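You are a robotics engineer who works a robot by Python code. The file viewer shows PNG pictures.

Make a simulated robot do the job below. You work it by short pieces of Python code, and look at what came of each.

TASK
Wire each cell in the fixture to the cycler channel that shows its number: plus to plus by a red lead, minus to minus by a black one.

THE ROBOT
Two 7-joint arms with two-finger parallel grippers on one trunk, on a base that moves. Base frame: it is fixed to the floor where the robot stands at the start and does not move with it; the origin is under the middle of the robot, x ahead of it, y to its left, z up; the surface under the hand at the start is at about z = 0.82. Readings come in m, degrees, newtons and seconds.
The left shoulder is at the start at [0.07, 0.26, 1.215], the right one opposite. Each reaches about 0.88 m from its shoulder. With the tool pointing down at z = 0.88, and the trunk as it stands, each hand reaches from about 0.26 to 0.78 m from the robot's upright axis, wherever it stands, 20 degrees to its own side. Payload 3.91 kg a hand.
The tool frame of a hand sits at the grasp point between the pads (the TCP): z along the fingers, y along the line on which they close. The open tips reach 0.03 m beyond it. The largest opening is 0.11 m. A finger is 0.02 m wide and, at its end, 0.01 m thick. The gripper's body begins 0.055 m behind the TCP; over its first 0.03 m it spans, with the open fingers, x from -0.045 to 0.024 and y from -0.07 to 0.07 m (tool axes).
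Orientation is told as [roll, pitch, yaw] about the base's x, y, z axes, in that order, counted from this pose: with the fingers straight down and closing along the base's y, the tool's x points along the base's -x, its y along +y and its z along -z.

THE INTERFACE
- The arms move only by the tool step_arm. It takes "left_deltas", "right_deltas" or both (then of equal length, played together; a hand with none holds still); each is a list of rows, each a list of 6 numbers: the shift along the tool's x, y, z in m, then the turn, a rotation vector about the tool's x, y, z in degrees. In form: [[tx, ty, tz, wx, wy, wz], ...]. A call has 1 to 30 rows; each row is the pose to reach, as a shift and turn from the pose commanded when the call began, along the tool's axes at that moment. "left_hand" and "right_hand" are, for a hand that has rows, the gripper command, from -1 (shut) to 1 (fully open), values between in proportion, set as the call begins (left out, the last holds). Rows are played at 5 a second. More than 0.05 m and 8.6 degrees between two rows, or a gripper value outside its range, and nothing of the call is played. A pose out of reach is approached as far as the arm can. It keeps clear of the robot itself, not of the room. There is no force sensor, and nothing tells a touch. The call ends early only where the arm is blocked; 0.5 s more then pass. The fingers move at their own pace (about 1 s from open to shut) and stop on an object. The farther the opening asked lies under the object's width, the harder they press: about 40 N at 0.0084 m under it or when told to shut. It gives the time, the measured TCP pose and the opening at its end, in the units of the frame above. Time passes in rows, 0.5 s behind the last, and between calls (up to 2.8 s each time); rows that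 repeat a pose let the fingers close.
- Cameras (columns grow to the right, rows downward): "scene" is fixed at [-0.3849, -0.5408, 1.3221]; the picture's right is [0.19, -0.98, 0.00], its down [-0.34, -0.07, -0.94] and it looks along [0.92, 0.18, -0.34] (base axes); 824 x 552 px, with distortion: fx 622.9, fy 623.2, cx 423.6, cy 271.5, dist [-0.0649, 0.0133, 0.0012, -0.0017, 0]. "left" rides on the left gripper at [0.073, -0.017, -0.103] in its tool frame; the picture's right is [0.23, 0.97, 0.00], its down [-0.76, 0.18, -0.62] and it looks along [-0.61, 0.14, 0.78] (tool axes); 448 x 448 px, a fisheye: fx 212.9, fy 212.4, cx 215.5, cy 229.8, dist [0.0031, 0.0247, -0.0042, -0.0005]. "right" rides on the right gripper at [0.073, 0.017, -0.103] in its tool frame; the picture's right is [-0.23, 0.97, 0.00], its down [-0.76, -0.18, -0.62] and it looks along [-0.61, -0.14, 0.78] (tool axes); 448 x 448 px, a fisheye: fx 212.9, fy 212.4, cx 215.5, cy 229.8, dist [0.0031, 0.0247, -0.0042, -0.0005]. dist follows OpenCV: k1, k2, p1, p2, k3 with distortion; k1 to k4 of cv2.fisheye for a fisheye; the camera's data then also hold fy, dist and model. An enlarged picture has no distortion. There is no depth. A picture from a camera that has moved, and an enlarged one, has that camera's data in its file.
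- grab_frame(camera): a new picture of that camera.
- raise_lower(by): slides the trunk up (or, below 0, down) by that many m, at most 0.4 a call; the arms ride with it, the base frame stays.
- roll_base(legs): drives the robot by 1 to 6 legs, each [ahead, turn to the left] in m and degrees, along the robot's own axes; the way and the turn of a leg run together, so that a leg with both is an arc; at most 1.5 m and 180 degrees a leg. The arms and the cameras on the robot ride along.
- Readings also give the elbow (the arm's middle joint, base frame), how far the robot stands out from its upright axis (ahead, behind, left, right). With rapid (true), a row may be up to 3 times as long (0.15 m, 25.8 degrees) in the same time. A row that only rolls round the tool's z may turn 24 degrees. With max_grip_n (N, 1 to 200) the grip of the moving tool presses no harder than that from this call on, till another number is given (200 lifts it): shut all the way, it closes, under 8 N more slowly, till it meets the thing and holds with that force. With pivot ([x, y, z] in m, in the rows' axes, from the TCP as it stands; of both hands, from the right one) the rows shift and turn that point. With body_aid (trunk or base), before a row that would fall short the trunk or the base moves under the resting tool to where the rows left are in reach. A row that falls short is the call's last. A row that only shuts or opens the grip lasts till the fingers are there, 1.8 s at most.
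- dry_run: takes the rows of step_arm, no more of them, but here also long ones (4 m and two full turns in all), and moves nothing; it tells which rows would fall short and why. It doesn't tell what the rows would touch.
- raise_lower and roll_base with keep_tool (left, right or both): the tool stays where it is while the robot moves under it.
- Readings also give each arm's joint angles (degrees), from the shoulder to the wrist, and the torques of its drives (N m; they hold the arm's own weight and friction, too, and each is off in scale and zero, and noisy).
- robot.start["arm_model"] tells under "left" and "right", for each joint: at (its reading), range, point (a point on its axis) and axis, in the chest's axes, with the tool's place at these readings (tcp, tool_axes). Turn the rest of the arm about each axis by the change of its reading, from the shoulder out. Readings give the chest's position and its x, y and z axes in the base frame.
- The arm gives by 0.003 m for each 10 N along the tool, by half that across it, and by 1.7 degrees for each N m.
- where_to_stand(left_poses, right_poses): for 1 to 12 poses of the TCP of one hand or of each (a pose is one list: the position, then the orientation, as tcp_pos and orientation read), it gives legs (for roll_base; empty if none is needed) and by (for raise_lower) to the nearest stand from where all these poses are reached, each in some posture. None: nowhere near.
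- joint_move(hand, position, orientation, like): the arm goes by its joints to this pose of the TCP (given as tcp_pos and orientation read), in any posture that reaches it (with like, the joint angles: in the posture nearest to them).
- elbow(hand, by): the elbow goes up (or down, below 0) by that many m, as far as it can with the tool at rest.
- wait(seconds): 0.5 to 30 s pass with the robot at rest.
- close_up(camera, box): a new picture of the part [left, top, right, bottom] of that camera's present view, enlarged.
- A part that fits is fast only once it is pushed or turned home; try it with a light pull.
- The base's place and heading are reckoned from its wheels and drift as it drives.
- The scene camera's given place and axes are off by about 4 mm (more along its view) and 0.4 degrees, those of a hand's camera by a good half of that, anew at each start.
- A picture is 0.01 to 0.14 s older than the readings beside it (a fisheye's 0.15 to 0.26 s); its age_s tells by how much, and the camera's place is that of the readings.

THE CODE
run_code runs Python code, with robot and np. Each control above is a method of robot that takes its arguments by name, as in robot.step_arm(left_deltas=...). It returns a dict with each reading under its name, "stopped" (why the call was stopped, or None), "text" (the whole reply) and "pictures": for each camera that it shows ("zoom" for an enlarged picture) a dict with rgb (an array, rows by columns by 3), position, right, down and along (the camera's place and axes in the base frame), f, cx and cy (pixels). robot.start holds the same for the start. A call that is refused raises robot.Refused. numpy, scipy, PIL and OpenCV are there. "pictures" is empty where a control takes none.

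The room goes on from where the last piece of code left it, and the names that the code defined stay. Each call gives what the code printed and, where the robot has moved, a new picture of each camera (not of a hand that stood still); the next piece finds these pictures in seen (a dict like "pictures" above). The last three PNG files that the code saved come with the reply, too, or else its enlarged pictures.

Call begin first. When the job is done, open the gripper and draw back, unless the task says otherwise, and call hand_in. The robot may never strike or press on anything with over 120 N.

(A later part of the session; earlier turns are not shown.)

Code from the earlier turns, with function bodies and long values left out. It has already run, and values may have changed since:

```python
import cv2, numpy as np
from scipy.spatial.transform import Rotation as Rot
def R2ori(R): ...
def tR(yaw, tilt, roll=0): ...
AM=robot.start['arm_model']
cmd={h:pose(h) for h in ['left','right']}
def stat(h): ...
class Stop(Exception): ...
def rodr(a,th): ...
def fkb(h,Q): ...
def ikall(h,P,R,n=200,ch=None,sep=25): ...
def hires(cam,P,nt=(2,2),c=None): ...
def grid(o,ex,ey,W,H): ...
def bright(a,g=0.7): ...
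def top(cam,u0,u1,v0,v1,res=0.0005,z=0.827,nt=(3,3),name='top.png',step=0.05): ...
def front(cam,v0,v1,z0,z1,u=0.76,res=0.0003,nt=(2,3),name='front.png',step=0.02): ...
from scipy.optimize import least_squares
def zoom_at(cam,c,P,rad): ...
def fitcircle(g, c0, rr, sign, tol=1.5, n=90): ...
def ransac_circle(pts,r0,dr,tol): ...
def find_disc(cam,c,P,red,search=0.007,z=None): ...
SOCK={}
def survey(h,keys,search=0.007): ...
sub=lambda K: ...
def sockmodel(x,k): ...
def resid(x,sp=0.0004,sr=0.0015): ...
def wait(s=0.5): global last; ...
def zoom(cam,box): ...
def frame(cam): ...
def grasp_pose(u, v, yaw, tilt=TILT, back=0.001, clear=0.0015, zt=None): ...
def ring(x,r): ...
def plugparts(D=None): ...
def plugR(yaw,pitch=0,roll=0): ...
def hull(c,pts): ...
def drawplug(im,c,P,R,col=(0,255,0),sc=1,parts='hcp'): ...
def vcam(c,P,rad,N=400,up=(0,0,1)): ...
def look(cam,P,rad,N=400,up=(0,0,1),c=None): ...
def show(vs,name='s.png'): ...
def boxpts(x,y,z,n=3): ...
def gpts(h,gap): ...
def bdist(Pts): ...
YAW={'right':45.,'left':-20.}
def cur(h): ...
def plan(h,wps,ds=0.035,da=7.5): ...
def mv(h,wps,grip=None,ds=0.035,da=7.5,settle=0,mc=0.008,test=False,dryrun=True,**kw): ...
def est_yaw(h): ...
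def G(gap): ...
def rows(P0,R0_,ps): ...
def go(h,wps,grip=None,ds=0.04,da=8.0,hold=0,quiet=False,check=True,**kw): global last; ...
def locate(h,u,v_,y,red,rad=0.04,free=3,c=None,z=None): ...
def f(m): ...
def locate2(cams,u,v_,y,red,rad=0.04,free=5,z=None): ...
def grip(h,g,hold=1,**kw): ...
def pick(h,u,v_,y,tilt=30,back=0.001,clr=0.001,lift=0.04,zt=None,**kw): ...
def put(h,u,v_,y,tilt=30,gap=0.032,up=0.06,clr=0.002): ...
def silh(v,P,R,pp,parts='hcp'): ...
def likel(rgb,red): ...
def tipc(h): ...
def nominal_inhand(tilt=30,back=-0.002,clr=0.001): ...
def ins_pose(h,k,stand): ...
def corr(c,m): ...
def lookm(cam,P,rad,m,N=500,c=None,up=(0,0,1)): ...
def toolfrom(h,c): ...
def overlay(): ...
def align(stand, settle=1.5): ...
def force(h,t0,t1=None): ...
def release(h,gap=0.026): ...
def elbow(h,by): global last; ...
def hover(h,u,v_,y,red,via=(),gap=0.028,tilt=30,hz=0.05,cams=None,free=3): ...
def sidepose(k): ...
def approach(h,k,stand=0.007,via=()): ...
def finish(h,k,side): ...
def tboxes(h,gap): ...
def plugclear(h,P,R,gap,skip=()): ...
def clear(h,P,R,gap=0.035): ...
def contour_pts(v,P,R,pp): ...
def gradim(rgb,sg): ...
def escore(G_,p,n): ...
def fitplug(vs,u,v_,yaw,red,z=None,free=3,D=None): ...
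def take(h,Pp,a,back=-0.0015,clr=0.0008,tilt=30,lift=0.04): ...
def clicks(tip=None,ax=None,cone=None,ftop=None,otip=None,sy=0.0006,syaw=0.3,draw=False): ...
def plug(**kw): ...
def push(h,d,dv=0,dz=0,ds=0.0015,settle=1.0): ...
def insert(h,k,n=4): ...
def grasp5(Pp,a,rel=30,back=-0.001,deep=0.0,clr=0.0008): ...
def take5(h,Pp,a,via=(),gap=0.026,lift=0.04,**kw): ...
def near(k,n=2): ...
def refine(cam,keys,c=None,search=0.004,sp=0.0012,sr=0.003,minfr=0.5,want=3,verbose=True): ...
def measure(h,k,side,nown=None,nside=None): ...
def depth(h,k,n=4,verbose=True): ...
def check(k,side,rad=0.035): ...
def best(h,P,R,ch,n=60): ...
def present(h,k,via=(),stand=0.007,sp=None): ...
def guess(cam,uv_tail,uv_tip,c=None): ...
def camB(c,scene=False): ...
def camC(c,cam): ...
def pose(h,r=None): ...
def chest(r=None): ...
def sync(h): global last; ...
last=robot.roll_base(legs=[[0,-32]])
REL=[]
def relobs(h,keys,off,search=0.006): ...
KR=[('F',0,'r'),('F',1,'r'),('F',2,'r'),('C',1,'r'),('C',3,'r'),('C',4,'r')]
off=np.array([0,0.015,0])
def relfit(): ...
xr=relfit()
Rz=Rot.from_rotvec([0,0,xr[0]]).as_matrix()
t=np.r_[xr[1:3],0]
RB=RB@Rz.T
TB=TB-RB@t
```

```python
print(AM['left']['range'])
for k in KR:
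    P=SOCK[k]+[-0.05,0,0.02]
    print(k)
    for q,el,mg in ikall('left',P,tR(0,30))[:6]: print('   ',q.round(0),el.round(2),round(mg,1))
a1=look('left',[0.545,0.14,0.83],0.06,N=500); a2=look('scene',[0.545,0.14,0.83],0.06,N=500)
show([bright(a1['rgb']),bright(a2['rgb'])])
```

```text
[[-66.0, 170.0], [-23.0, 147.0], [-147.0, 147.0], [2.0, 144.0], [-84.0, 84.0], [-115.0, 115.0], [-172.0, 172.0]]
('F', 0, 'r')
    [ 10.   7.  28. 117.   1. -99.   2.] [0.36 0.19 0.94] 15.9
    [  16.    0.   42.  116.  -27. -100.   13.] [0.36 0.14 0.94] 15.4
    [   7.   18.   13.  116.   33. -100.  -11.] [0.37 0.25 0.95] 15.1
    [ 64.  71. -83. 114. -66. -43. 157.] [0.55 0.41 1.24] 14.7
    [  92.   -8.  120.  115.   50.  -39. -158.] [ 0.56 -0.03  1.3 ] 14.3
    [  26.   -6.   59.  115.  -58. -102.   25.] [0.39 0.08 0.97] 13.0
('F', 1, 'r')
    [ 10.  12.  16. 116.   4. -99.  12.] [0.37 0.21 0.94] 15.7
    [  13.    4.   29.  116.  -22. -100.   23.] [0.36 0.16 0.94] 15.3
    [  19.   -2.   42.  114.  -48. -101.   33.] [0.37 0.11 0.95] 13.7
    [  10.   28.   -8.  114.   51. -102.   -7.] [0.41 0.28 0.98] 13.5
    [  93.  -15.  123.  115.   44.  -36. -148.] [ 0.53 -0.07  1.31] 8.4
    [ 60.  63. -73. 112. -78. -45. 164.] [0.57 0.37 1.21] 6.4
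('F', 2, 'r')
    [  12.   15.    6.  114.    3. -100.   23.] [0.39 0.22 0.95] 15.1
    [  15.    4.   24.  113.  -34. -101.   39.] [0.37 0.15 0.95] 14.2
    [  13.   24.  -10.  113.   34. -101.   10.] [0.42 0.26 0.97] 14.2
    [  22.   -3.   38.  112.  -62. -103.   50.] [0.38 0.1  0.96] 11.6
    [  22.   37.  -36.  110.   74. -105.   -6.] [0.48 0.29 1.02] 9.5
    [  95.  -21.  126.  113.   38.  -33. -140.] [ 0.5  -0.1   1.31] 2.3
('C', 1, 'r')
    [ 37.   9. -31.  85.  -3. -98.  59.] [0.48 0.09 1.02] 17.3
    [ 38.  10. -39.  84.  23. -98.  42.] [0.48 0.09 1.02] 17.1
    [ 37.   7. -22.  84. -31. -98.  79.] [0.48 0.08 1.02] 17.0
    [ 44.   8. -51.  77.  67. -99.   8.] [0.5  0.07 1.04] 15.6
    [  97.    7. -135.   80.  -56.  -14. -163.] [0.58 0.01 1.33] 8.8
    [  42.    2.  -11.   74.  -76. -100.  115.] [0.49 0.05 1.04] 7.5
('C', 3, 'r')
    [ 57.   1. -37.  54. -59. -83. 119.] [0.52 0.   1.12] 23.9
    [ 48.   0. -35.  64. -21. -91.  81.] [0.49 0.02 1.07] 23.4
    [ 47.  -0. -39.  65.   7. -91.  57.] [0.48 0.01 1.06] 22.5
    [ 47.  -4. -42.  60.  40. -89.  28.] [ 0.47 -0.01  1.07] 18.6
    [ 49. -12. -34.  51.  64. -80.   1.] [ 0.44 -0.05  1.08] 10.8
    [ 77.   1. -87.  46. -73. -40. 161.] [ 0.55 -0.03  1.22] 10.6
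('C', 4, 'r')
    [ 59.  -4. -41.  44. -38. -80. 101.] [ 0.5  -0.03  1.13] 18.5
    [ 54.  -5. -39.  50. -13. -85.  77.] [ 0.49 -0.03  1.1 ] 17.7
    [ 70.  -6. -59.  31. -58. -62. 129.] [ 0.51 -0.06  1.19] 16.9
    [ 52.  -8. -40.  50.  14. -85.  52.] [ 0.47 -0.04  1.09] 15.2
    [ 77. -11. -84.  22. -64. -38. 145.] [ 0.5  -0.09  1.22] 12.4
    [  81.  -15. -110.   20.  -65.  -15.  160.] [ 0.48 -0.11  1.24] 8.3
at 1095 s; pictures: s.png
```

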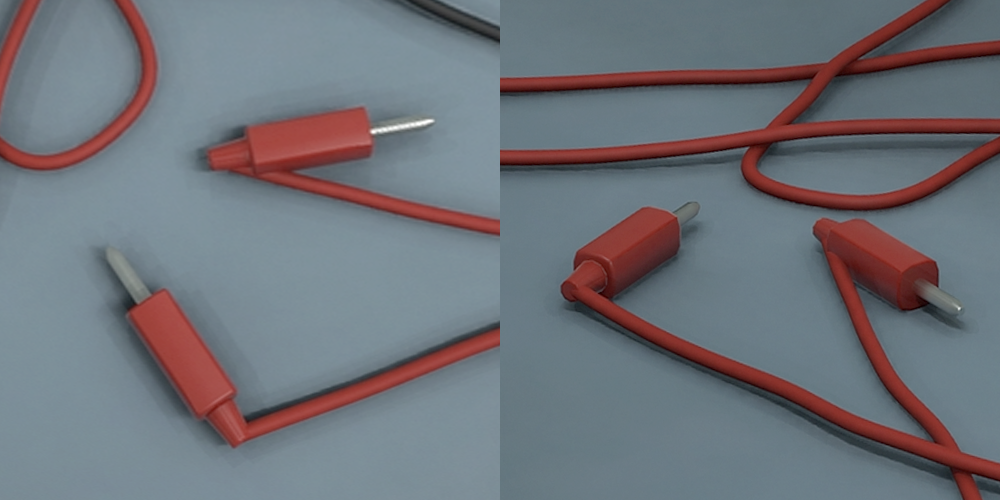

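```python
Pa,aa,im1=locate2(['left'],0.527,0.163,16,True,free=3)
Pb,ab,im2=locate2(['left','scene'],0.567,0.116,-97,True,free=5)
show([im1,im2])
print(chest())
for nm,(u,v,y) in dict(a=(Pa[0],Pa[1],aa[0]),b=(Pb[0],Pb[1],ab[0]),R1a=(0.817,0.318,32),R2a=(0.53,0.295,147),R2b=(0.507,0.262,137)).items():
    P,R=grasp_pose(u,v,y,30)
    for h in ('left','right'):
        print(nm,h,np.round(clear(h,P,R,0.028),3))
        for q,el,mg in ikall(h,P,R)[:5]: print('   ',q.round(0),el.round(2),round(mg,1))
```

```text
plug [0.526  0.1627 0.8269] [17.6  0.   0. ] 1.18
plug [0.568  0.1181 0.8267] [-96.    0.3   0. ] 1.44
(array([0.0491, 0.0012, 1.3027]), array([[ 0.8503,  0.5262,  0.0003],
       [-0.5262,  0.8503,  0.0001],
       [-0.0002, -0.0002,  1.    ]]))
a left [0.06  0.222 0.001]
    [-12.  49. -34. 133.   3. -96.  97.] [0.37 0.43 1.04] 11.2
    [  8.  59. -66. 133.  24. -96.  97.] [0.44 0.43 1.09] 11.2
    [-21.  29.  -5. 133. -28. -96.  96.] [0.27 0.39 0.98] 11.2
    [ 26.  61. -93. 133.  38. -96.  98.] [0.49 0.4  1.11] 11.2
    [  44.   58. -119.  133.   52.  -96.   98.] [0.53 0.37 1.13] 11.2
a right [0.06  0.222 0.001]
b left [0.06  0.158 0.001]
    [  9.  69. -35. 110. -50.  -7.  42.] [0.47 0.46 1.16] 34.0
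    [ 29.  75. -65. 111. -38.  -4.  46.] [0.5  0.45 1.2 ] 33.2
    [ 55.  76. -98. 111. -28.  -3.  49.] [0.52 0.44 1.23] 32.7
    [  75.   74. -125.  112.  -19.   -2.   52.] [0.54 0.42 1.25] 22.3
    [ -3.  56.  -6. 108. -71. -13.  37.] [0.43 0.44 1.09] 12.6
b right [0.06  0.158 0.001]
R1a left [-0.008  0.05   0.001]
    [ 10.  36.  18.  79. -42. -75.  85.] [0.44 0.34 1.01] 40.2
    [ 19.  18.  26.  79.  42. -75.  -8.] [0.43 0.22 0.97] 40.0
    [ 10.  28.  24.  82. -11. -79.  50.] [0.42 0.3  0.98] 36.0
    [  74.    6.  114.   80.   35.  -22. -104.] [0.58 0.05 1.19] 28.6
    [ 13.  46.   4.  76. -56. -66. 111.] [0.47 0.37 1.06] 27.6
R1a right [-0.008  0.05   0.001]
R2a left [0.06  0.189 0.001]
    [ 76.   1. 118. 101.  59.  10. -11.] [0.57 0.02 1.19] 23.5
    [  83.   61. -132.   99.  -68.    7.  -56.] [0.58 0.36 1.26] 15.4
    [ 88.  10. 139. 103.  32.  17. -20.] [0.6  0.06 1.27] 8.2
    [  67.   65. -105.   97.  -81.    1.  -59.] [0.56 0.38 1.22] 2.5
    [61. -4. 95. 97. 84. -0. -4.] [0.53 0.02 1.11] 0.1
R2a right [0.06  0.189 0.001]
R2b left [0.06  0.199 0.001]
    [ 81.  -5. 129. 109.  44.   8. -20.] [ 0.56 -0.02  1.23] 17.7
    [  84.   55. -134.  107.  -68.    2.  -52.] [0.6  0.32 1.26] 13.3
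    [ 67. -12. 106. 107.  69.   1. -14.] [ 0.51 -0.04  1.15] 10.6
    [  69.   60. -108.  106.  -82.   -3.  -55.] [0.58 0.35 1.22] 1.9
R2b right [0.06  0.199 0.001]
at 1095 s; pictures: s.png
```

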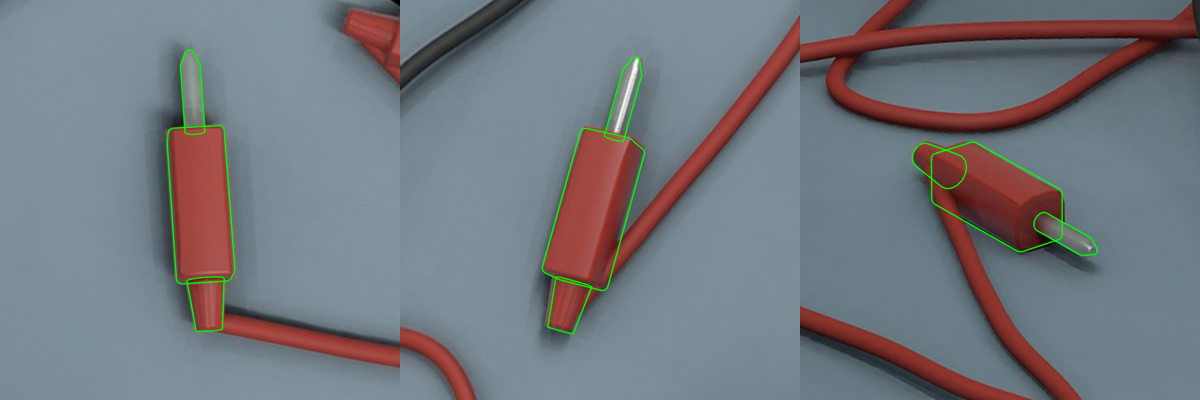

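```python
for P,y,t in [([0.66,0.2,1.0],0,35),([0.60,0.2,0.95],17,30),([0.51,0.16,0.90],17,30),([0.66,0.25,1.05],-20,35),([0.6,0.3,1.05],-20,35)]:
    print(P,y,t)
    for q,el,mg in ikall('left',P,tR(y,t))[:8]: print('   ',q.round(0),el.round(2),round(mg,1))
```

```text
[0.66, 0.2, 1.0] 0 35
    [  -2.   43.   -9.  133.   63. -106.   -4.] [0.4  0.39 1.02] 8.7
    [  30.  -14.   68.  133.  -40. -106.   -5.] [0.38 0.03 0.98] 8.6
    [  -1.   24.   12.  133.   34. -106.   -5.] [0.35 0.31 0.96] 8.6
    [  10.    1.   38.  133.   -3. -106.   -5.] [0.34 0.16 0.93] 8.6
    [  56.  -16.  103.  133.  -77. -106.   -5.] [ 0.46 -0.04  1.09] 7.0
[0.6, 0.2, 0.95] 17 30
    [ -12.   35.   -2.  136.   26. -107.   40.] [0.33 0.39 0.99] 8.4
    [   1.   -3.   39.  136.  -28. -107.   34.] [0.27 0.17 0.92] 8.4
    [  94.  -10.  130.  136.   40.  -51. -147.] [ 0.54 -0.05  1.31] 8.3
    [  -5.   55.  -28.  136.   53. -106.   42.] [0.41 0.44 1.07] 8.1
    [  11.   64.  -55.  136.   70. -105.   44.] [0.46 0.44 1.12] 7.9
    [  16.  -16.   62.  136.  -54. -106.   31.] [0.3  0.06 0.95] 7.1
    [  99.   54. -140.  136.  -76.  -49. -136.] [0.6  0.31 1.32] 6.6
    [  33.   68.  -87.  136.   83. -104.   44.] [0.51 0.42 1.16] 0.9
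[0.51, 0.16, 0.9] 17 30
    [ -19.   39.  -16.  140.   -2. -103.   83.] [0.31 0.42 1.01] 3.8
    [  -3.   57.  -48.  140.   19. -102.   91.] [0.41 0.44 1.08] 3.7
    [ -21.   14.    9.  140.  -27. -102.   74.] [0.21 0.32 0.95] 3.5
    [  21.   63.  -81.  141.   32. -101.   96.] [0.48 0.42 1.12] 3.5
    [  43.   63. -110.  141.   42. -100.  100.] [0.52 0.4  1.15] 3.2
    [-13. -10.  34. 141. -53. -99.  64.] [0.17 0.18 0.93] 2.9
    [  66.   55. -144.  141.   57.  -98.  105.] [0.57 0.34 1.19] 2.8
    [ 169.  129.  146.  140.   12. -102.   88.] [0.38 0.44 1.05] 0.7
[0.66, 0.25, 1.05] -20 35
    [120.  24. 121. 132.  67. -29. 128.] [0.59 0.18 1.45] 12.0
    [ 136.  102. -133.  132.  -70.  -29.  127.] [0.42 0.52 1.25] 12.0
    [-42.  78.  46. 132. -71. -29. 127.] [0.42 0.52 1.24] 12.0
    [ 107.   99. -111.  132.  -61.  -28.  127.] [0.42 0.52 1.28] 12.0
    [ 79.  98. -88. 132. -55. -28. 127.] [0.43 0.52 1.31] 12.0
    [ 49.  99. -64. 132. -48. -28. 127.] [0.43 0.52 1.33] 12.0
    [ 19. 104. -42. 132. -38. -28. 127.] [0.44 0.5  1.38] 12.0
    [-14. 120. -33. 132.  -8. -28. 128.] [0.48 0.44 1.47] 11.9
[0.6, 0.3, 1.05] -20 35
    [  8. 120. -63. 138.   1. -28. 113.] [0.42 0.48 1.47] 5.7
    [ 35. 115. -72. 138. -20. -28. 115.] [0.38 0.52 1.42] 5.6
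    [-18. 128. -60. 138.  28. -28. 110.] [0.48 0.41 1.5 ] 5.5
    [159.  51. 120. 139.  31. -27. 109.] [0.49 0.4  1.5 ] 5.5
    [ 60. 113. -83. 139. -36. -27. 117.] [0.35 0.55 1.36] 5.4
    [ 87. 112. -97. 139. -52. -26. 119.] [0.34 0.55 1.31] 5.1
    [-40. 136. -62. 139.  54. -26. 107.] [0.54 0.33 1.49] 5.0
    [132.  41. 116. 139.  64. -25. 106.] [0.56 0.3  1.47] 4.8
at 1095 s; pictures: none, as the robot has not moved
```

```python
cp,cR=chest()
for dz in (0.05,0.10):
    print('dz',dz)
    for nm,P,y,t in [('hov a',[0.51,0.16,0.90],17,30),('F0',SOCK[('F',0,'r')]+[-0.05,0,0.02],0,30),('C1',SOCK[('C',1,'r')]+[-0.03,0,0.025],0,30),('C3',SOCK[('C',3,'r')]+[-0.03,0,0.025],0,30),('C4',SOCK[('C',4,'r')]+[-0.03,0,0.025],0,30),('R1a',grasp_pose(0.817,0.318,32,30)[0],32,30)]:
        o=ikall('left',P,tR(y,t),ch=(cp+[0,0,dz],cR))
        print(nm,len(o),[(q.round(0).tolist(),el.round(2).tolist(),round(mg,1)) for q,el,mg in o[:1]])
print([k for k in last.keys()]); print(last['text'][-900:])
```

```text
dz 0.05
hov a 8 [([52.0, 55.0, -132.0, 132.0, 60.0, -94.0, 98.0], [0.55, 0.35, 1.19], np.float64(11.7))]
F0 15 [([45.0, 68.0, -66.0, 109.0, -59.0, -47.0, 146.0], [0.53, 0.41, 1.24], np.float64(25.1))]
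C1 8 [([44.0, 11.0, -30.0, 69.0, -54.0, -85.0, 108.0], [0.51, 0.09, 1.1], np.float64(29.6))]
C3 8 [([57.0, 2.0, -47.0, 46.0, -43.0, -73.0, 109.0], [0.52, 0.0, 1.17], np.float64(24.9))]
C4 5 [([61.0, -7.0, -46.0, 31.0, -24.0, -69.0, 92.0], [0.5, -0.05, 1.19], np.float64(16.3))]
R1a 12 [([10.0, 42.0, 3.0, 71.0, -37.0, -63.0, 94.0], [0.45, 0.36, 1.08], np.float64(47.2))]
dz 0.1
hov a 8 [([-14.0, 35.0, -13.0, 123.0, -61.0, -89.0, 137.0], [0.32, 0.39, 1.09], np.float64(21.4))]
F0 13 [([34.0, 65.0, -61.0, 102.0, -47.0, -49.0, 134.0], [0.52, 0.41, 1.26], np.float64(36.7))]
C1 9 [([45.0, 14.0, -43.0, 64.0, -45.0, -75.0, 109.0], [0.52, 0.1, 1.16], np.float64(36.6))]
C3 8 [([55.0, 0.0, -51.0, 39.0, -29.0, -67.0, 99.0], [0.51, -0.0, 1.2], np.float64(23.2))]
C4 0 []
R1a 12 [([12.0, 40.0, -3.0, 62.0, -24.0, -57.0, 86.0], [0.45, 0.34, 1.12], np.float64(58.3))]
['stopped', 'text', 't', 'left_tcp_pos', 'left_orientation', 'left_finger_gap', 'left_joint angles', 'left_joint torques', 'left_elbow', 'right_tcp_pos', 'right_orientation', 'right_finger_gap', 'right_joint angles', 'right_joint torques', 'right_elbow', 'trunk travel left (down, up)', 'robot x, y, heading', 'stands out', 'chest position', 'chest axes', 'pictures']
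t: 1095.5
left_tcp_pos: [0.5653, -0.0896, 1.0321]
left_orientation: [0.0, -15.0, -56.2]
left_finger_gap: 0.1102
left_joint angles: [122.2, 61.2, -139.3, 143.7, -60.7, -21.0, 159.9]
left_joint torques: [12.81, -8.18, 5.98, -0.24, 0.16, -0.09, 0.25]
left_elbow: [0.6641, 0.132, 1.3935]
right_tcp_pos: [0.4101, -0.5457, 1.0996]
right_orientation: [-0.1, -19.9, 9.2]
right_finger_gap: 0.1098
right_joint angles: [102.8, 8.6, -106.5, 72.7, -59.3, 14.7, 97.3]
right_joint torques: [30.21, 1.49, 5.5, -1.93, 0.55, -0.15, -0.07]
right_elbow: [0.082, -0.5436, 1.3784]
trunk travel left (down, up): [-0.811, 0.129]
robot x, y, heading: [0.0482, -0.0183, -53.0]
stands out: [0.707, 0.284, 0.657, 0.364]
chest position: [0.0458, -0.0177, 1.3027]
chest axes: [[0.6031, -0.7976, -0.0002], [0.7976, 0.6031, -0.0002], [0.0003, 0.0, 1.0]]
at 1095 s; pictures: none, as the robot has not moved
```

```python
mv('left',[([0.64,0.16,1.03],-30,25)])
last=robot.raise_lower(by=0.05); print(last['stopped'],last['chest position'])
sync('left'); sync('right'); print(stat('left')); print(stat('right'))
def jm2(h,P,y,t,like):
    global last
    R=tR(y,t); P=np.array(P,float)
    last=robot.joint_move(hand=h,position=list(map(float,RB@P+TB)),orientation=list(map(float,R2ori(RB@R))),like=list(map(float,like)))
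    cmd[h]=(P,R); YAW[h]=y; print(last['stopped'],stat(h))
for P,y,t in [([0.64,0.18,1.05],0,30),([0.64,0.18,1.05],-15,30)]:
    print(P,y,t)
    for q,el,mg in ikall('left',P,tR(y,t))[:10]: print('   ',q.round(0),el.round(2),round(mg,1))
```

```text
None [0.0462, -0.0194, 1.3525]
left P=[0.6411 0.1605 1.0817] ytr=[-30.1  24.9   0.3] gap=0.1102 q=[110, 79, -120, 133, -65, -24, 140] el=[0.52 0.44 1.37]
right P=[ 0.5781 -0.3607  1.151 ] ytr=[30.3 19.9 -0.1] gap=0.1098 q=[102, 9, -104, 72, -62, 14, 96] el=[ 0.27 -0.48  1.42]
[0.64, 0.18, 1.05] 0 30
    [  55.  -19.  100.  135.  -77. -112.   -3.] [ 0.45 -0.05  1.14] 2.6
    [   6.   55.  -29.  135.   72. -113.    6.] [0.45 0.42 1.13] 2.4
    [  37.  -18.   75.  135.  -52. -113.   -2.] [ 0.39 -0.01  1.06] 1.6
    [  -1.   37.   -3.  135.   46. -114.    5.] [0.39 0.36 1.05] 1.4
    [  19.   -8.   49.  135.  -24. -114.    0.] [0.35 0.09 1.  ] 1.0
    [   3.   15.   20.  135.   14. -114.    3.] [0.34 0.25 0.99] 0.9
[0.64, 0.18, 1.05] -15 30
    [-45. 126.  -3. 134. -20. -40. 153.] [0.56 0.35 1.48] 9.8
    [114.  12. 136. 134.  52. -40. 150.] [0.59 0.09 1.48] 9.6
    [-54. 108.  26. 134. -49. -40. 154.] [0.54 0.43 1.4 ] 9.6
    [ 112.   77. -134.  134.  -58.  -39.  154.] [0.53 0.44 1.37] 9.6
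    [  87.   80. -103.  134.  -66.  -39.  155.] [0.52 0.45 1.34] 9.5
    [ 56.  79. -66. 135. -75. -39. 155.] [0.51 0.45 1.31] 9.1
    [100.   2. 119. 135.  77. -39. 149.] [0.59 0.03 1.4 ] 7.5
    [-51. 146. -22. 134.  12. -40. 151.] [0.58 0.24 1.52] 0.7
    [   4.   51.  -21.  135.   84. -115.  -25.] [0.44 0.41 1.1 ] 0.3
    [  72.  -13.  122.  135.  -84. -115.  -31.] [ 0.52 -0.05  1.22] 0.0
at 1101 s; pictures: scene, right, left
```

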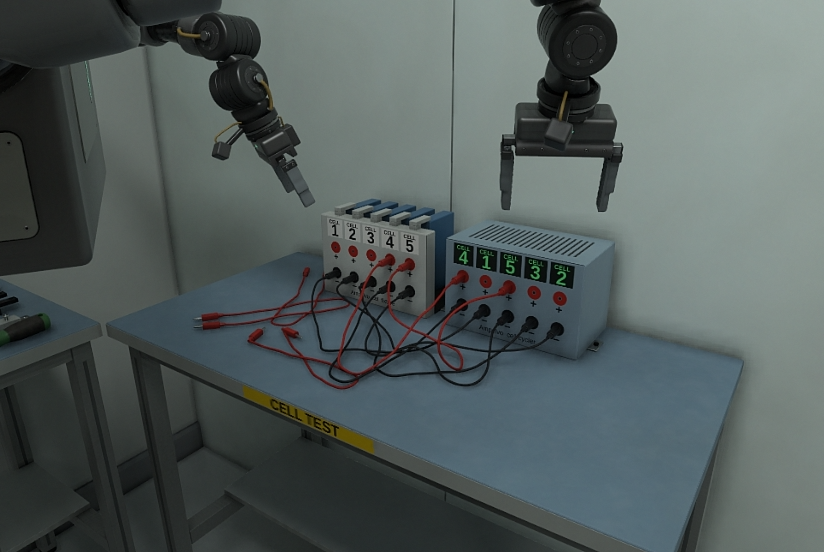

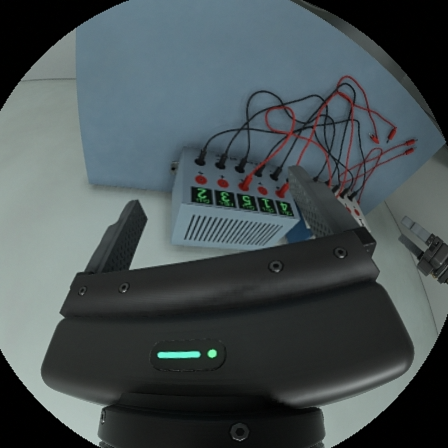

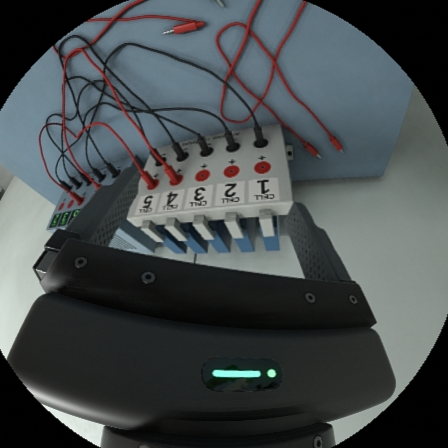

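```python
mv('left',[([0.69,0.10,1.0],-18,42)]); print(stat('left'))
elbow('left',-0.3)
```

```text
left P=[0.6893 0.0991 1.0006] ytr=[-18.2  41.9  -0.1] gap=0.1102 q=[87, 67, -122, 123, -31, -55, 136] el=[0.57 0.38 1.32]
left P=[0.6888 0.0991 1.0009] ytr=[-18.5  41.9  -0.1] gap=0.1102 q=[11, 43, -2, 121, -83, -62, 116] el=[0.46 0.36 1.08] None
at 1105 s; pictures: scene, left
```

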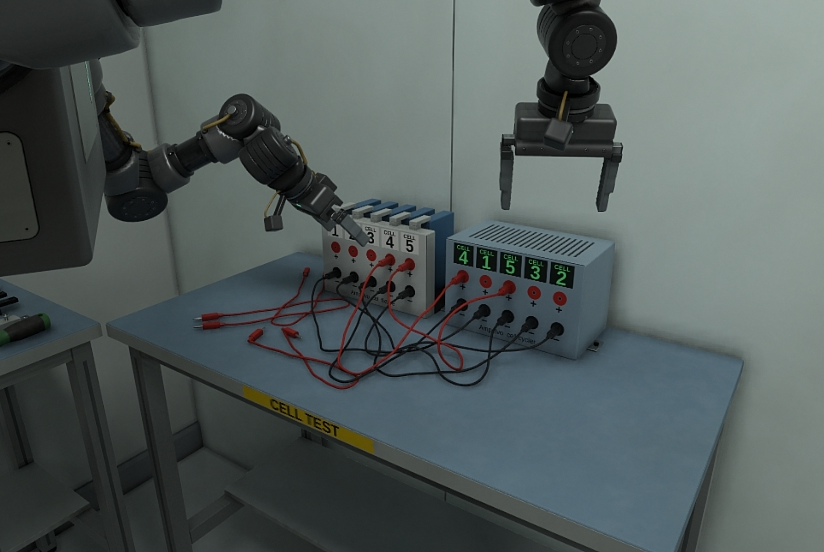

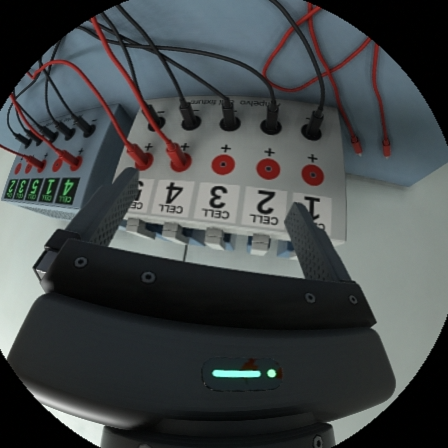

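```python
P,R=grasp_pose(Pa[0],Pa[1],aa[0],30)
for via in [[([0.62,0.12,0.95],-5,38)],[([0.60,0.08,0.93],-5,40)],[([0.66,0.10,0.95],10,40)]]:
    try:
        mv('left',via+[(P+[0,0,0.05],aa[0],30),(P,aa[0],30)],test=True,grip=G(0.028))
    except Stop: pass
```

```text
DRY 9 left hand would fall short: row 3, 4, 5, 6, 7, 8, 9 (row 3: joint 5, 7 at its end (1 is at the shoulder); short by 0.005 m and 1.0 degrees; another posture of the arm reaches the last pose; with body_aid the robot looks for a place from which the rows are in reach)
DRY 10 left hand would fall short: row 4, 5, 6, 7, 8, 9, 10 (row 4: joint 5, 7 at its end (1 is at the shoulder); short by 0.03 m and 4.0 degrees; another posture of the arm reaches the last pose; with body_aid the robot looks for a place from which the rows are in reach)
DRY 11 left hand would fall short: row 3, 4, 5, 6, 7, 8, 9, 10, 11 (row 3: joint 5, 7 at its end (1 is at the shoulder); short by 0.013 m and 6.0 degrees; another posture of the arm reaches the last pose; with body_aid the robot looks for a place from which the rows are in reach)
at 1105 s; pictures: scene
```

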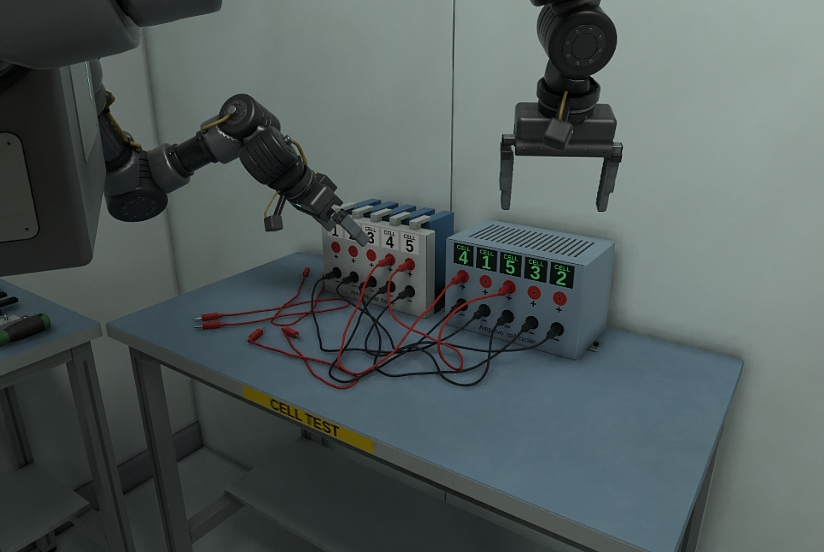

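```python
def jpath(h,q0,q1,n=12):
    cp,cR=chest(); Q=np.linspace(q0,q1,n); p,Rt,ax,pt=fkb(h,Q)
    P=cp+p@cR.T; R=cR@Rt; el=cp+pt[:,3]@cR.T
    return P,R,el,np.array([clear(h,a,b,0.11) for a,b in zip(P,R)])
q0=np.array(last['left_joint angles'])
for P,y,t in [([0.62,0.10,1.0],5,45),([0.60,0.12,0.97],10,45),([0.62,0.06,1.0],-5,45)]:
    print(P,y,t)
    for q,el,mg in ikall('left',P,tR(y,t))[:8]:
        Pj,Rj,e,cl=jpath('left',q0,q); print('   ',q.round(0),el.round(2),round(mg,1),'| umax %.2f zmin %.2f'%(Pj[:,0].max(),Pj[:,2].min()),cl.min(0).round(2))
```

```text
[0.62, 0.1, 1.0] 5 45
    [  7.  51. -36. 133.  -1. -98.  85.] [0.44 0.4  1.1 ] 11.0 | umax 0.69 zmin 1.00 [0.05 0.03 0.15]
    [ 25.  60. -65. 133.  18. -98.  85.] [0.5  0.4  1.16] 11.0 | umax 0.69 zmin 1.00 [0.05 0.02 0.15]
    [ 44.  62. -91. 133.  31. -98.  86.] [0.54 0.38 1.2 ] 11.0 | umax 0.69 zmin 1.00 [0.05 0.02 0.15]
    [ -2.  33.  -8. 133. -28. -98.  84.] [0.37 0.35 1.03] 11.0 | umax 0.69 zmin 1.00 [0.05 0.03 0.15]
    [  66.   58. -123.  133.   48.  -98.   86.] [0.57 0.34 1.24] 10.9 | umax 0.69 zmin 1.00 [0.05 0.02 0.15]
    [ -1.  13.  14. 133. -58. -97.  83.] [0.31 0.25 0.98] 10.9 | umax 0.69 zmin 1.00 [0.05 0.03 0.15]
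    [  6.  -4.  33. 133. -84. -97.  82.] [0.3  0.15 0.98] 0.0 | umax 0.69 zmin 1.00 [0.05 0.03 0.15]
[0.6, 0.12, 0.97] 10 45
    [ -4.  16.  12. 132. -71. -99. 104.] [0.31 0.28 0.99] 12.1 | umax 0.69 zmin 0.97 [0.05 0.03 0.12]
    [  69.   55. -134.  132.   43.  -99.  103.] [0.58 0.33 1.25] 12.1 | umax 0.69 zmin 0.97 [0.05 0.03 0.12]
    [ -5.  35. -10. 132. -42. -99. 104.] [0.36 0.36 1.04] 12.1 | umax 0.69 zmin 0.97 [0.05 0.03 0.12]
    [  52.   61. -108.  132.   27.  -99.  103.] [0.55 0.37 1.21] 12.1 | umax 0.69 zmin 0.97 [0.05 0.03 0.12]
    [ 32.  62. -80. 132.  13. -99. 103.] [0.51 0.39 1.18] 12.1 | umax 0.69 zmin 0.97 [0.05 0.03 0.12]
    [  4.  52. -36. 132. -15. -99. 104.] [0.43 0.4  1.1 ] 12.0 | umax 0.69 zmin 0.97 [0.05 0.03 0.12]
    [  6. -20.  15. 132.  81. -55. -75.] [0.24 0.04 1.  ] 2.7 | umax 0.74 zmin 0.97 [0.05 0.02 0.12]
[0.62, 0.06, 1.0] -5 45
    [  3.   3.  21. 132. -72. -93.  76.] [0.3  0.18 0.97] 12.0 | umax 0.69 zmin 1.00 [0.05 0.03 0.15]
    [  72.   52. -133.  132.   61.  -93.   74.] [0.59 0.3  1.25] 12.0 | umax 0.69 zmin 1.00 [0.05 0.03 0.15]
    [ 49.  58. -98. 132.  39. -93.  75.] [0.55 0.36 1.2 ] 12.0 | umax 0.69 zmin 1.00 [0.05 0.02 0.15]
    [ -1.  28.  -6. 132. -34. -93.  76.] [0.36 0.32 1.01] 12.0 | umax 0.69 zmin 1.00 [0.05 0.03 0.15]
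    [ 26.  56. -65. 132.  20. -93.  75.] [0.5  0.38 1.15] 12.0 | umax 0.69 zmin 1.00 [0.05 0.02 0.15]
    [ 10.  49. -38. 132.   1. -93.  75.] [0.45 0.38 1.09] 12.0 | umax 0.69 zmin 1.00 [0.05 0.03 0.15]
at 1105 s; pictures: none, as the robot has not moved
```

```python
mv('left',[([0.66,0.10,1.01],-20,42)])
jm2('left',[0.60,0.12,0.97],10,45,[4,52,-36,132,-15,-99,104])
Pp,a,im=hover('left',Pa[0],Pa[1],aa[0],True); show([im])
```

```text
None left P=[0.6009 0.12   0.97  ] ytr=[10.2 45.1  0. ] gap=0.1102 q=[4, 51, -35, 132, -17, -99, 105] el=[0.43 0.4  1.1 ]
left P=[0.5104 0.1592 0.9027] ytr=[17.9 30.1  0.1] gap=0.0282 q=[-13, 49, -33, 133, 1, -96, 97] el=[0.36 0.44 1.09]
plug [0.5262 0.1619 0.8269] [17.  0.  0.] 1.24
at 1110 s; pictures: scene, left, s.png
```

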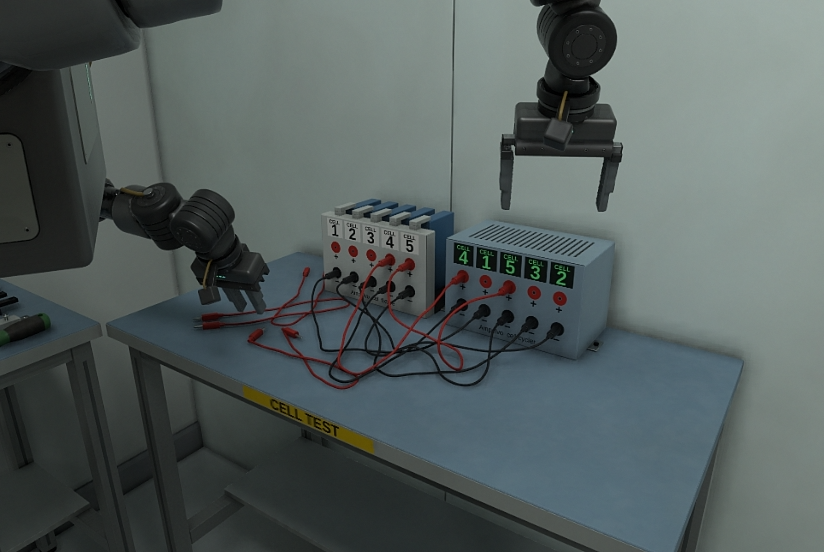

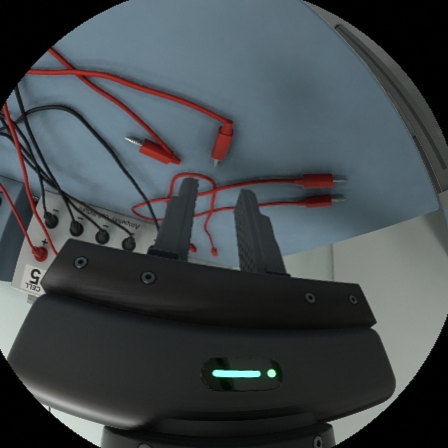

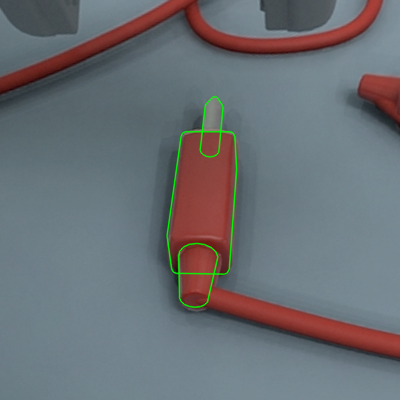

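```python
take('left',Pp,a,back=-0.001,clr=0.001)
mv('right',[([0.36,-0.55,1.15],5,15)])
path1=[([0.56,0.26,0.92],5,30),([0.62,0.33,0.95],-10,35)]
path2=[([0.66,0.26,1.10],-20,50),([0.68,0.15,1.28],-35,60),([0.66,0.0,1.46],-45,65)]
path3=[([0.50,-0.34,1.46],-60,55)]
for p in (path1,path1+path2,path1+path2+path3):
    try: mv('left',p,test=True)
    except Stop: pass
```

```text
at [-0.0002  0.0013 -0.0015]
gap 0.0106
left P=[0.5135 0.1599 0.8941] ytr=[17.1 30.2  0.1] gap=0.0106 q=[-13, 49, -33, 132, 0, -94, 98] el=[0.36 0.43 1.09]
ok [0.1066 0.1551 0.0477]
DRY 26 left hand would fall short: row 12, 13, 14, 15, 16, 17, 18, 19, 20, 21, 22, 23, 24, 25, 26 (row 12: joint 5, 6 at its end (1 is at the shoulder); short by 0.023 m and 3.0 degrees; another posture of the arm reaches the last pose; with body_aid the robot looks for a place from which the rows are in reach)
DRY 19 left hand would fall short: row 6, 7, 8, 9, 10, 11, 12, 13, 14, 15, 16, 17, 18, 19 (row 6: joint 5, 6 at its end (1 is at the shoulder); short by 0.023 m and 3.0 degrees; another posture of the arm reaches the last pose; with body_aid the robot looks for a place from which the rows are in reach)
at 1118 s; pictures: scene, right, left
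```

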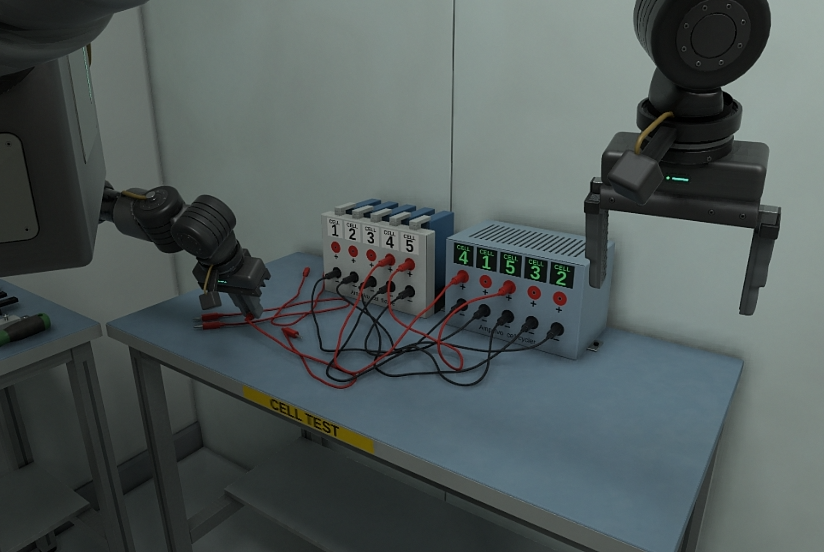

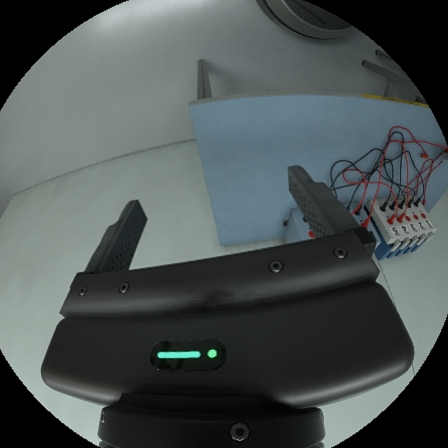

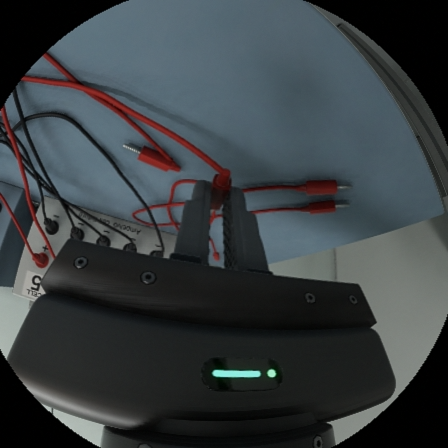

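```python
mv('left',path1,ds=0.02,settle=1.0); print(stat('left'))
def tryp(h,p):
    try: mv(h,p,test=True); return True
    except Stop: return False
cands={
'A':[([0.68,0.22,1.05],-10,55),([0.72,0.12,1.25],-20,80),([0.72,0.0,1.46],-30,90),([0.52,-0.34,1.46],-55,85)],
'B':[([0.66,0.15,1.05],-5,55),([0.70,0.0,1.22],-15,75),([0.66,-0.15,1.44],-30,85),([0.52,-0.34,1.46],-55,85)],
}
for n,p in cands.items(): print(n); tryp('left',p)
show([bright(look('scene',[0.55,0.1,0.85],0.25,N=700)['rgb'])])
```

```text
left P=[0.6193 0.3295 0.9505] ytr=[-9.8 35.2  0.2] gap=0.0106 q=[8, 3, 53, 119, 68, -105, -96] el=[0.33 0.19 0.98]
A
ok [0.137  0.0587 0.1191]
B
DRY 28 left hand would fall short: row 10, 11, 12, 13, 14, 15, 16, 17, 18, 19, 20, 21, 22, 23, 24, 25, 26, 27, 28 (row 10: joint 2, 7 at its end (1 is at the shoulder); short by 0.012 m and 1.0 degrees; another posture of the arm reaches the last pose; with body_aid the robot looks for a place from which the rows are in reach)
at 1122 s; pictures: scene, left, s.png
```

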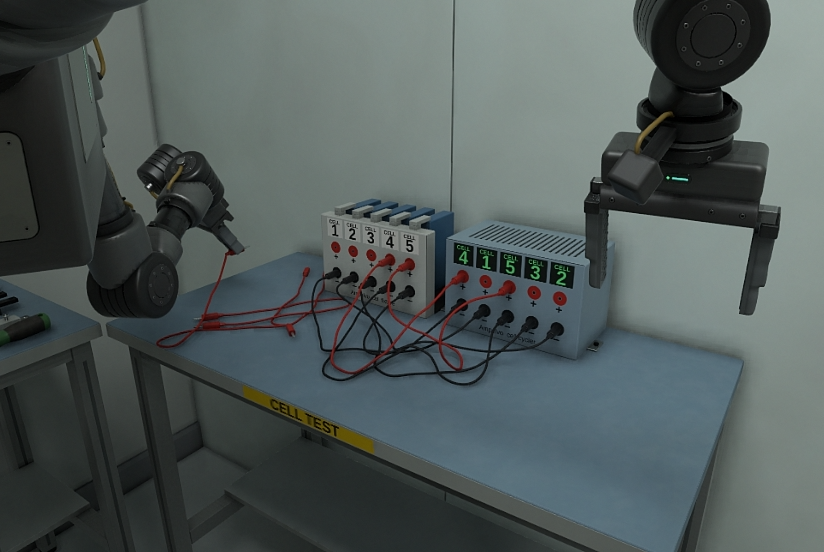

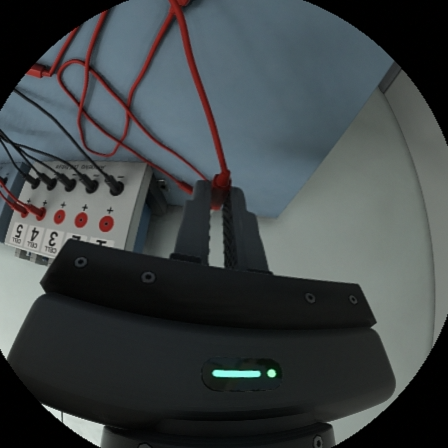

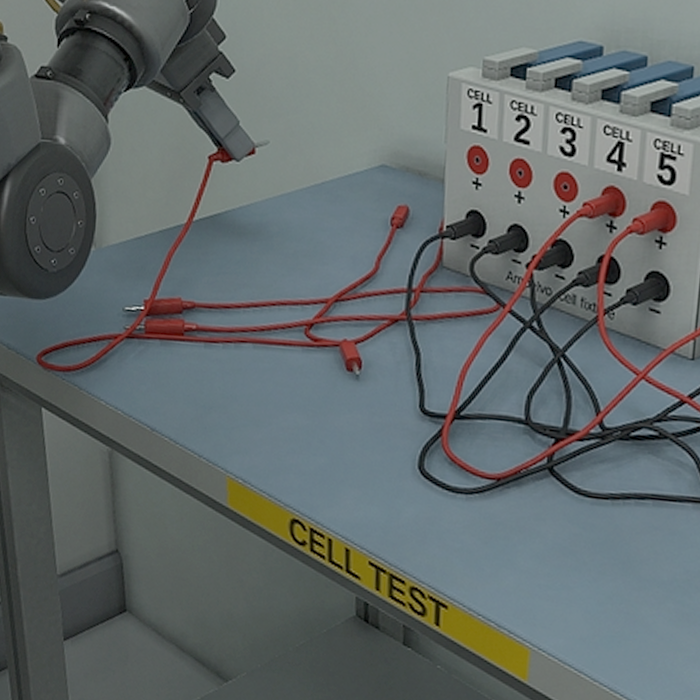

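```python
A=cands['A']
mv('left',A[:2],ds=0.02,da=5,settle=1.0); print(stat('left'))
show([bright(look('scene',[0.6,0.15,1.0],0.33,N=700)['rgb'])])
```

```text
left P=[0.7197 0.1209 1.2493] ytr=[-19.7  79.9  -0.1] gap=0.0106 q=[35, -3, 28, 140, 61, -98, -80] el=[0.45 0.05 1.06]
at 1128 s; pictures: scene, left, s.png
```

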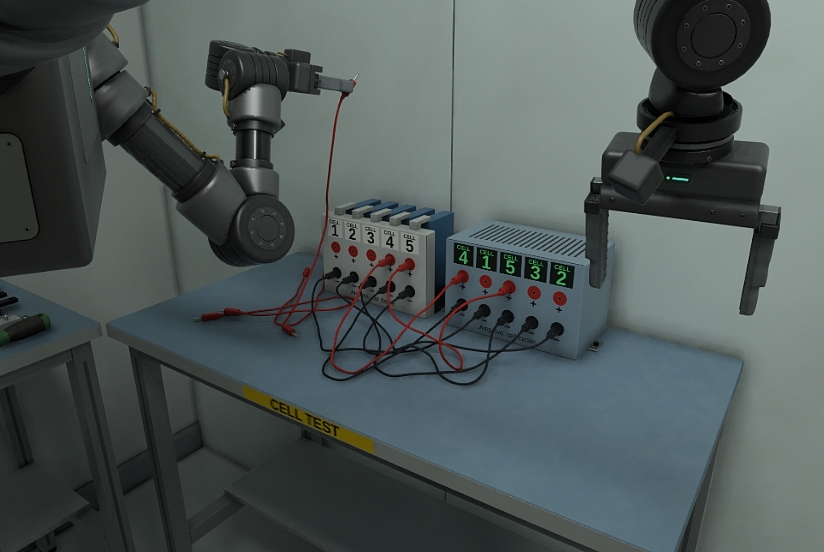

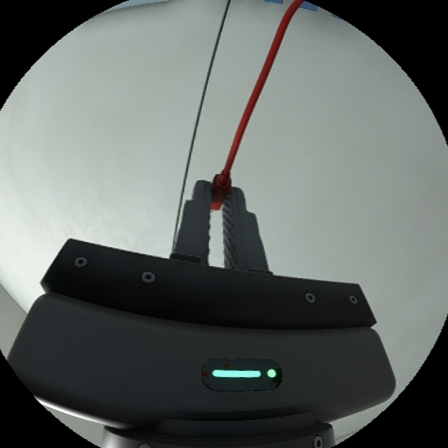

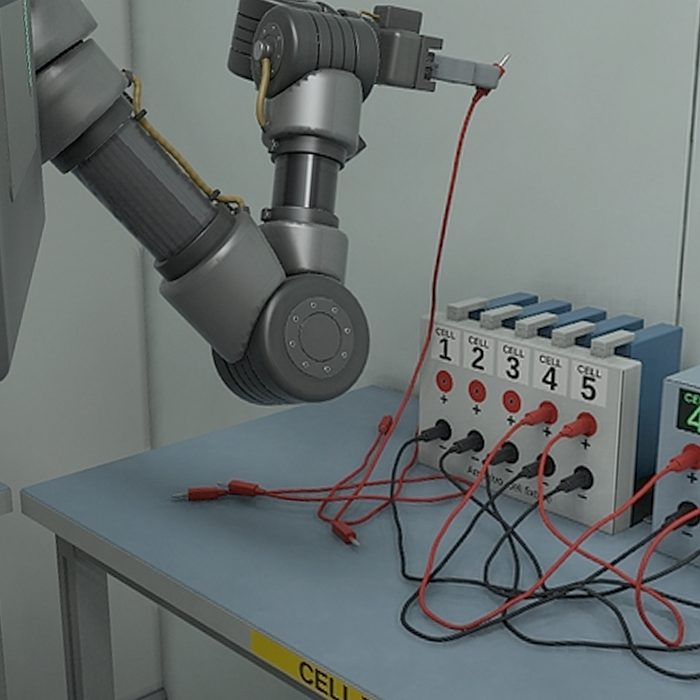

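```python
cands={
'A':[([0.70,0.06,1.36],-30,90),([0.66,-0.02,1.46],-40,92),([0.52,-0.34,1.47],-60,85)],
'B':[([0.72,0.08,1.36],-25,90),([0.69,0.0,1.46],-35,95),([0.52,-0.34,1.47],-60,85)],
}
for n,p in cands.items(): print(n); tryp('left',p)
show([bright(look('scene',[0.58,0.19,0.84],0.12,N=600)['rgb']),bright(look('right',[0.58,0.19,0.84],0.16,N=600)['rgb'])])
```

```text
A
DRY 18 left hand would fall short: row 9, 10, 11, 12, 13, 14, 15, 16, 17, 18 (row 9: the arm would meet the robot's body; short by 0.029 m and 2.0 degrees; another posture of the arm reaches the last pose; with body_aid the robot looks for a place from which the rows are in reach)
B
ok [0.222  0.1855 0.4424]
at 1128 s; pictures: scene, s.png
```

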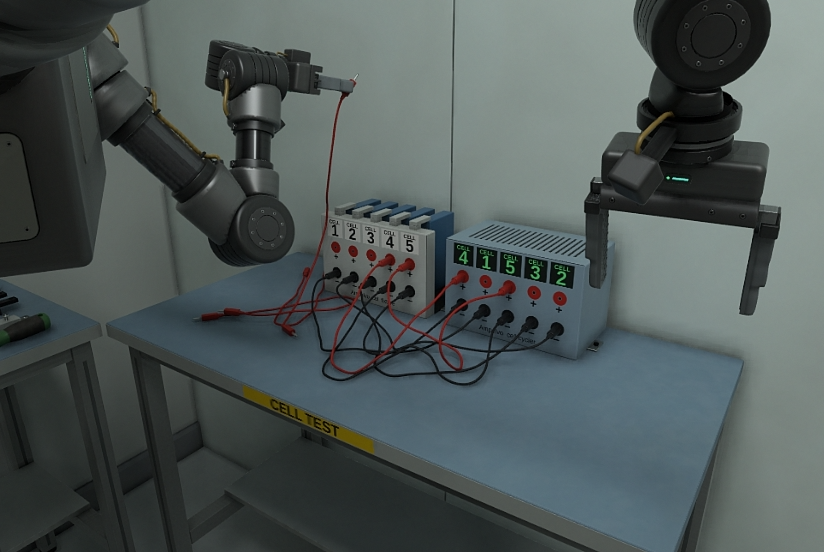

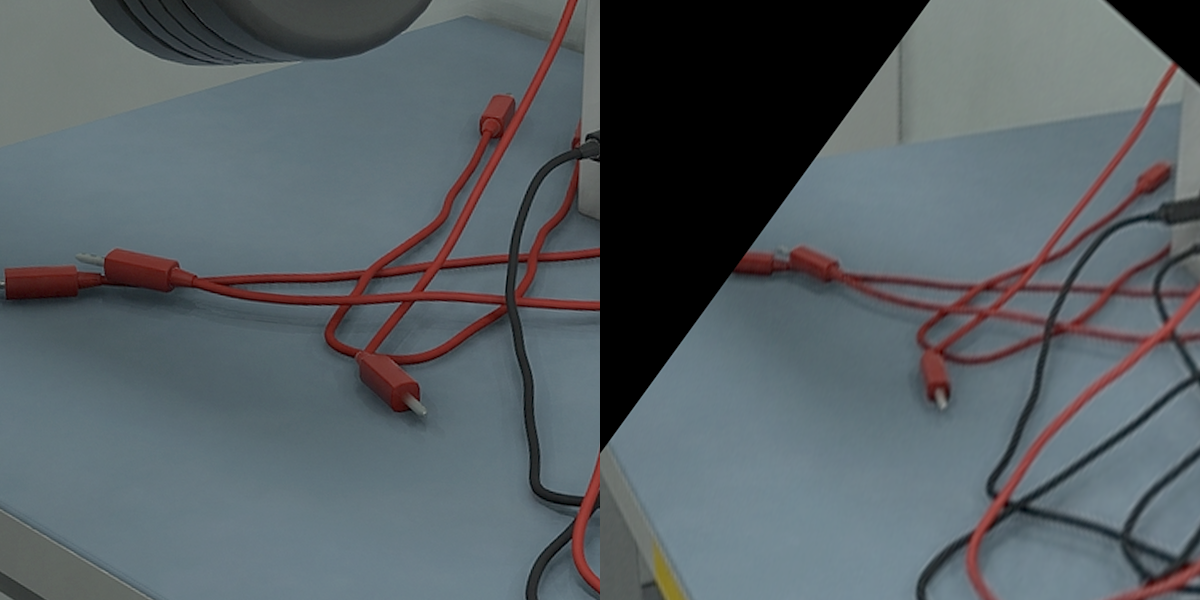

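```python
B=cands['B']
mv('left',B[:1],ds=0.01,da=5,settle=1.0); print(stat('left'))
show([bright(look('scene',[0.6,0.17,0.87],0.15,N=600)['rgb']),bright(look('right',[0.6,0.17,0.87],0.16,N=600)['rgb'])])
```

```text
left P=[0.7206 0.0795 1.3587] ytr=[-24.7  90.1  -0.2] gap=0.0106 q=[45, 0, 20, 140, 54, -99, -68] el=[0.49 0.04 1.1 ]
at 1132 s; pictures: scene, left, s.png
```

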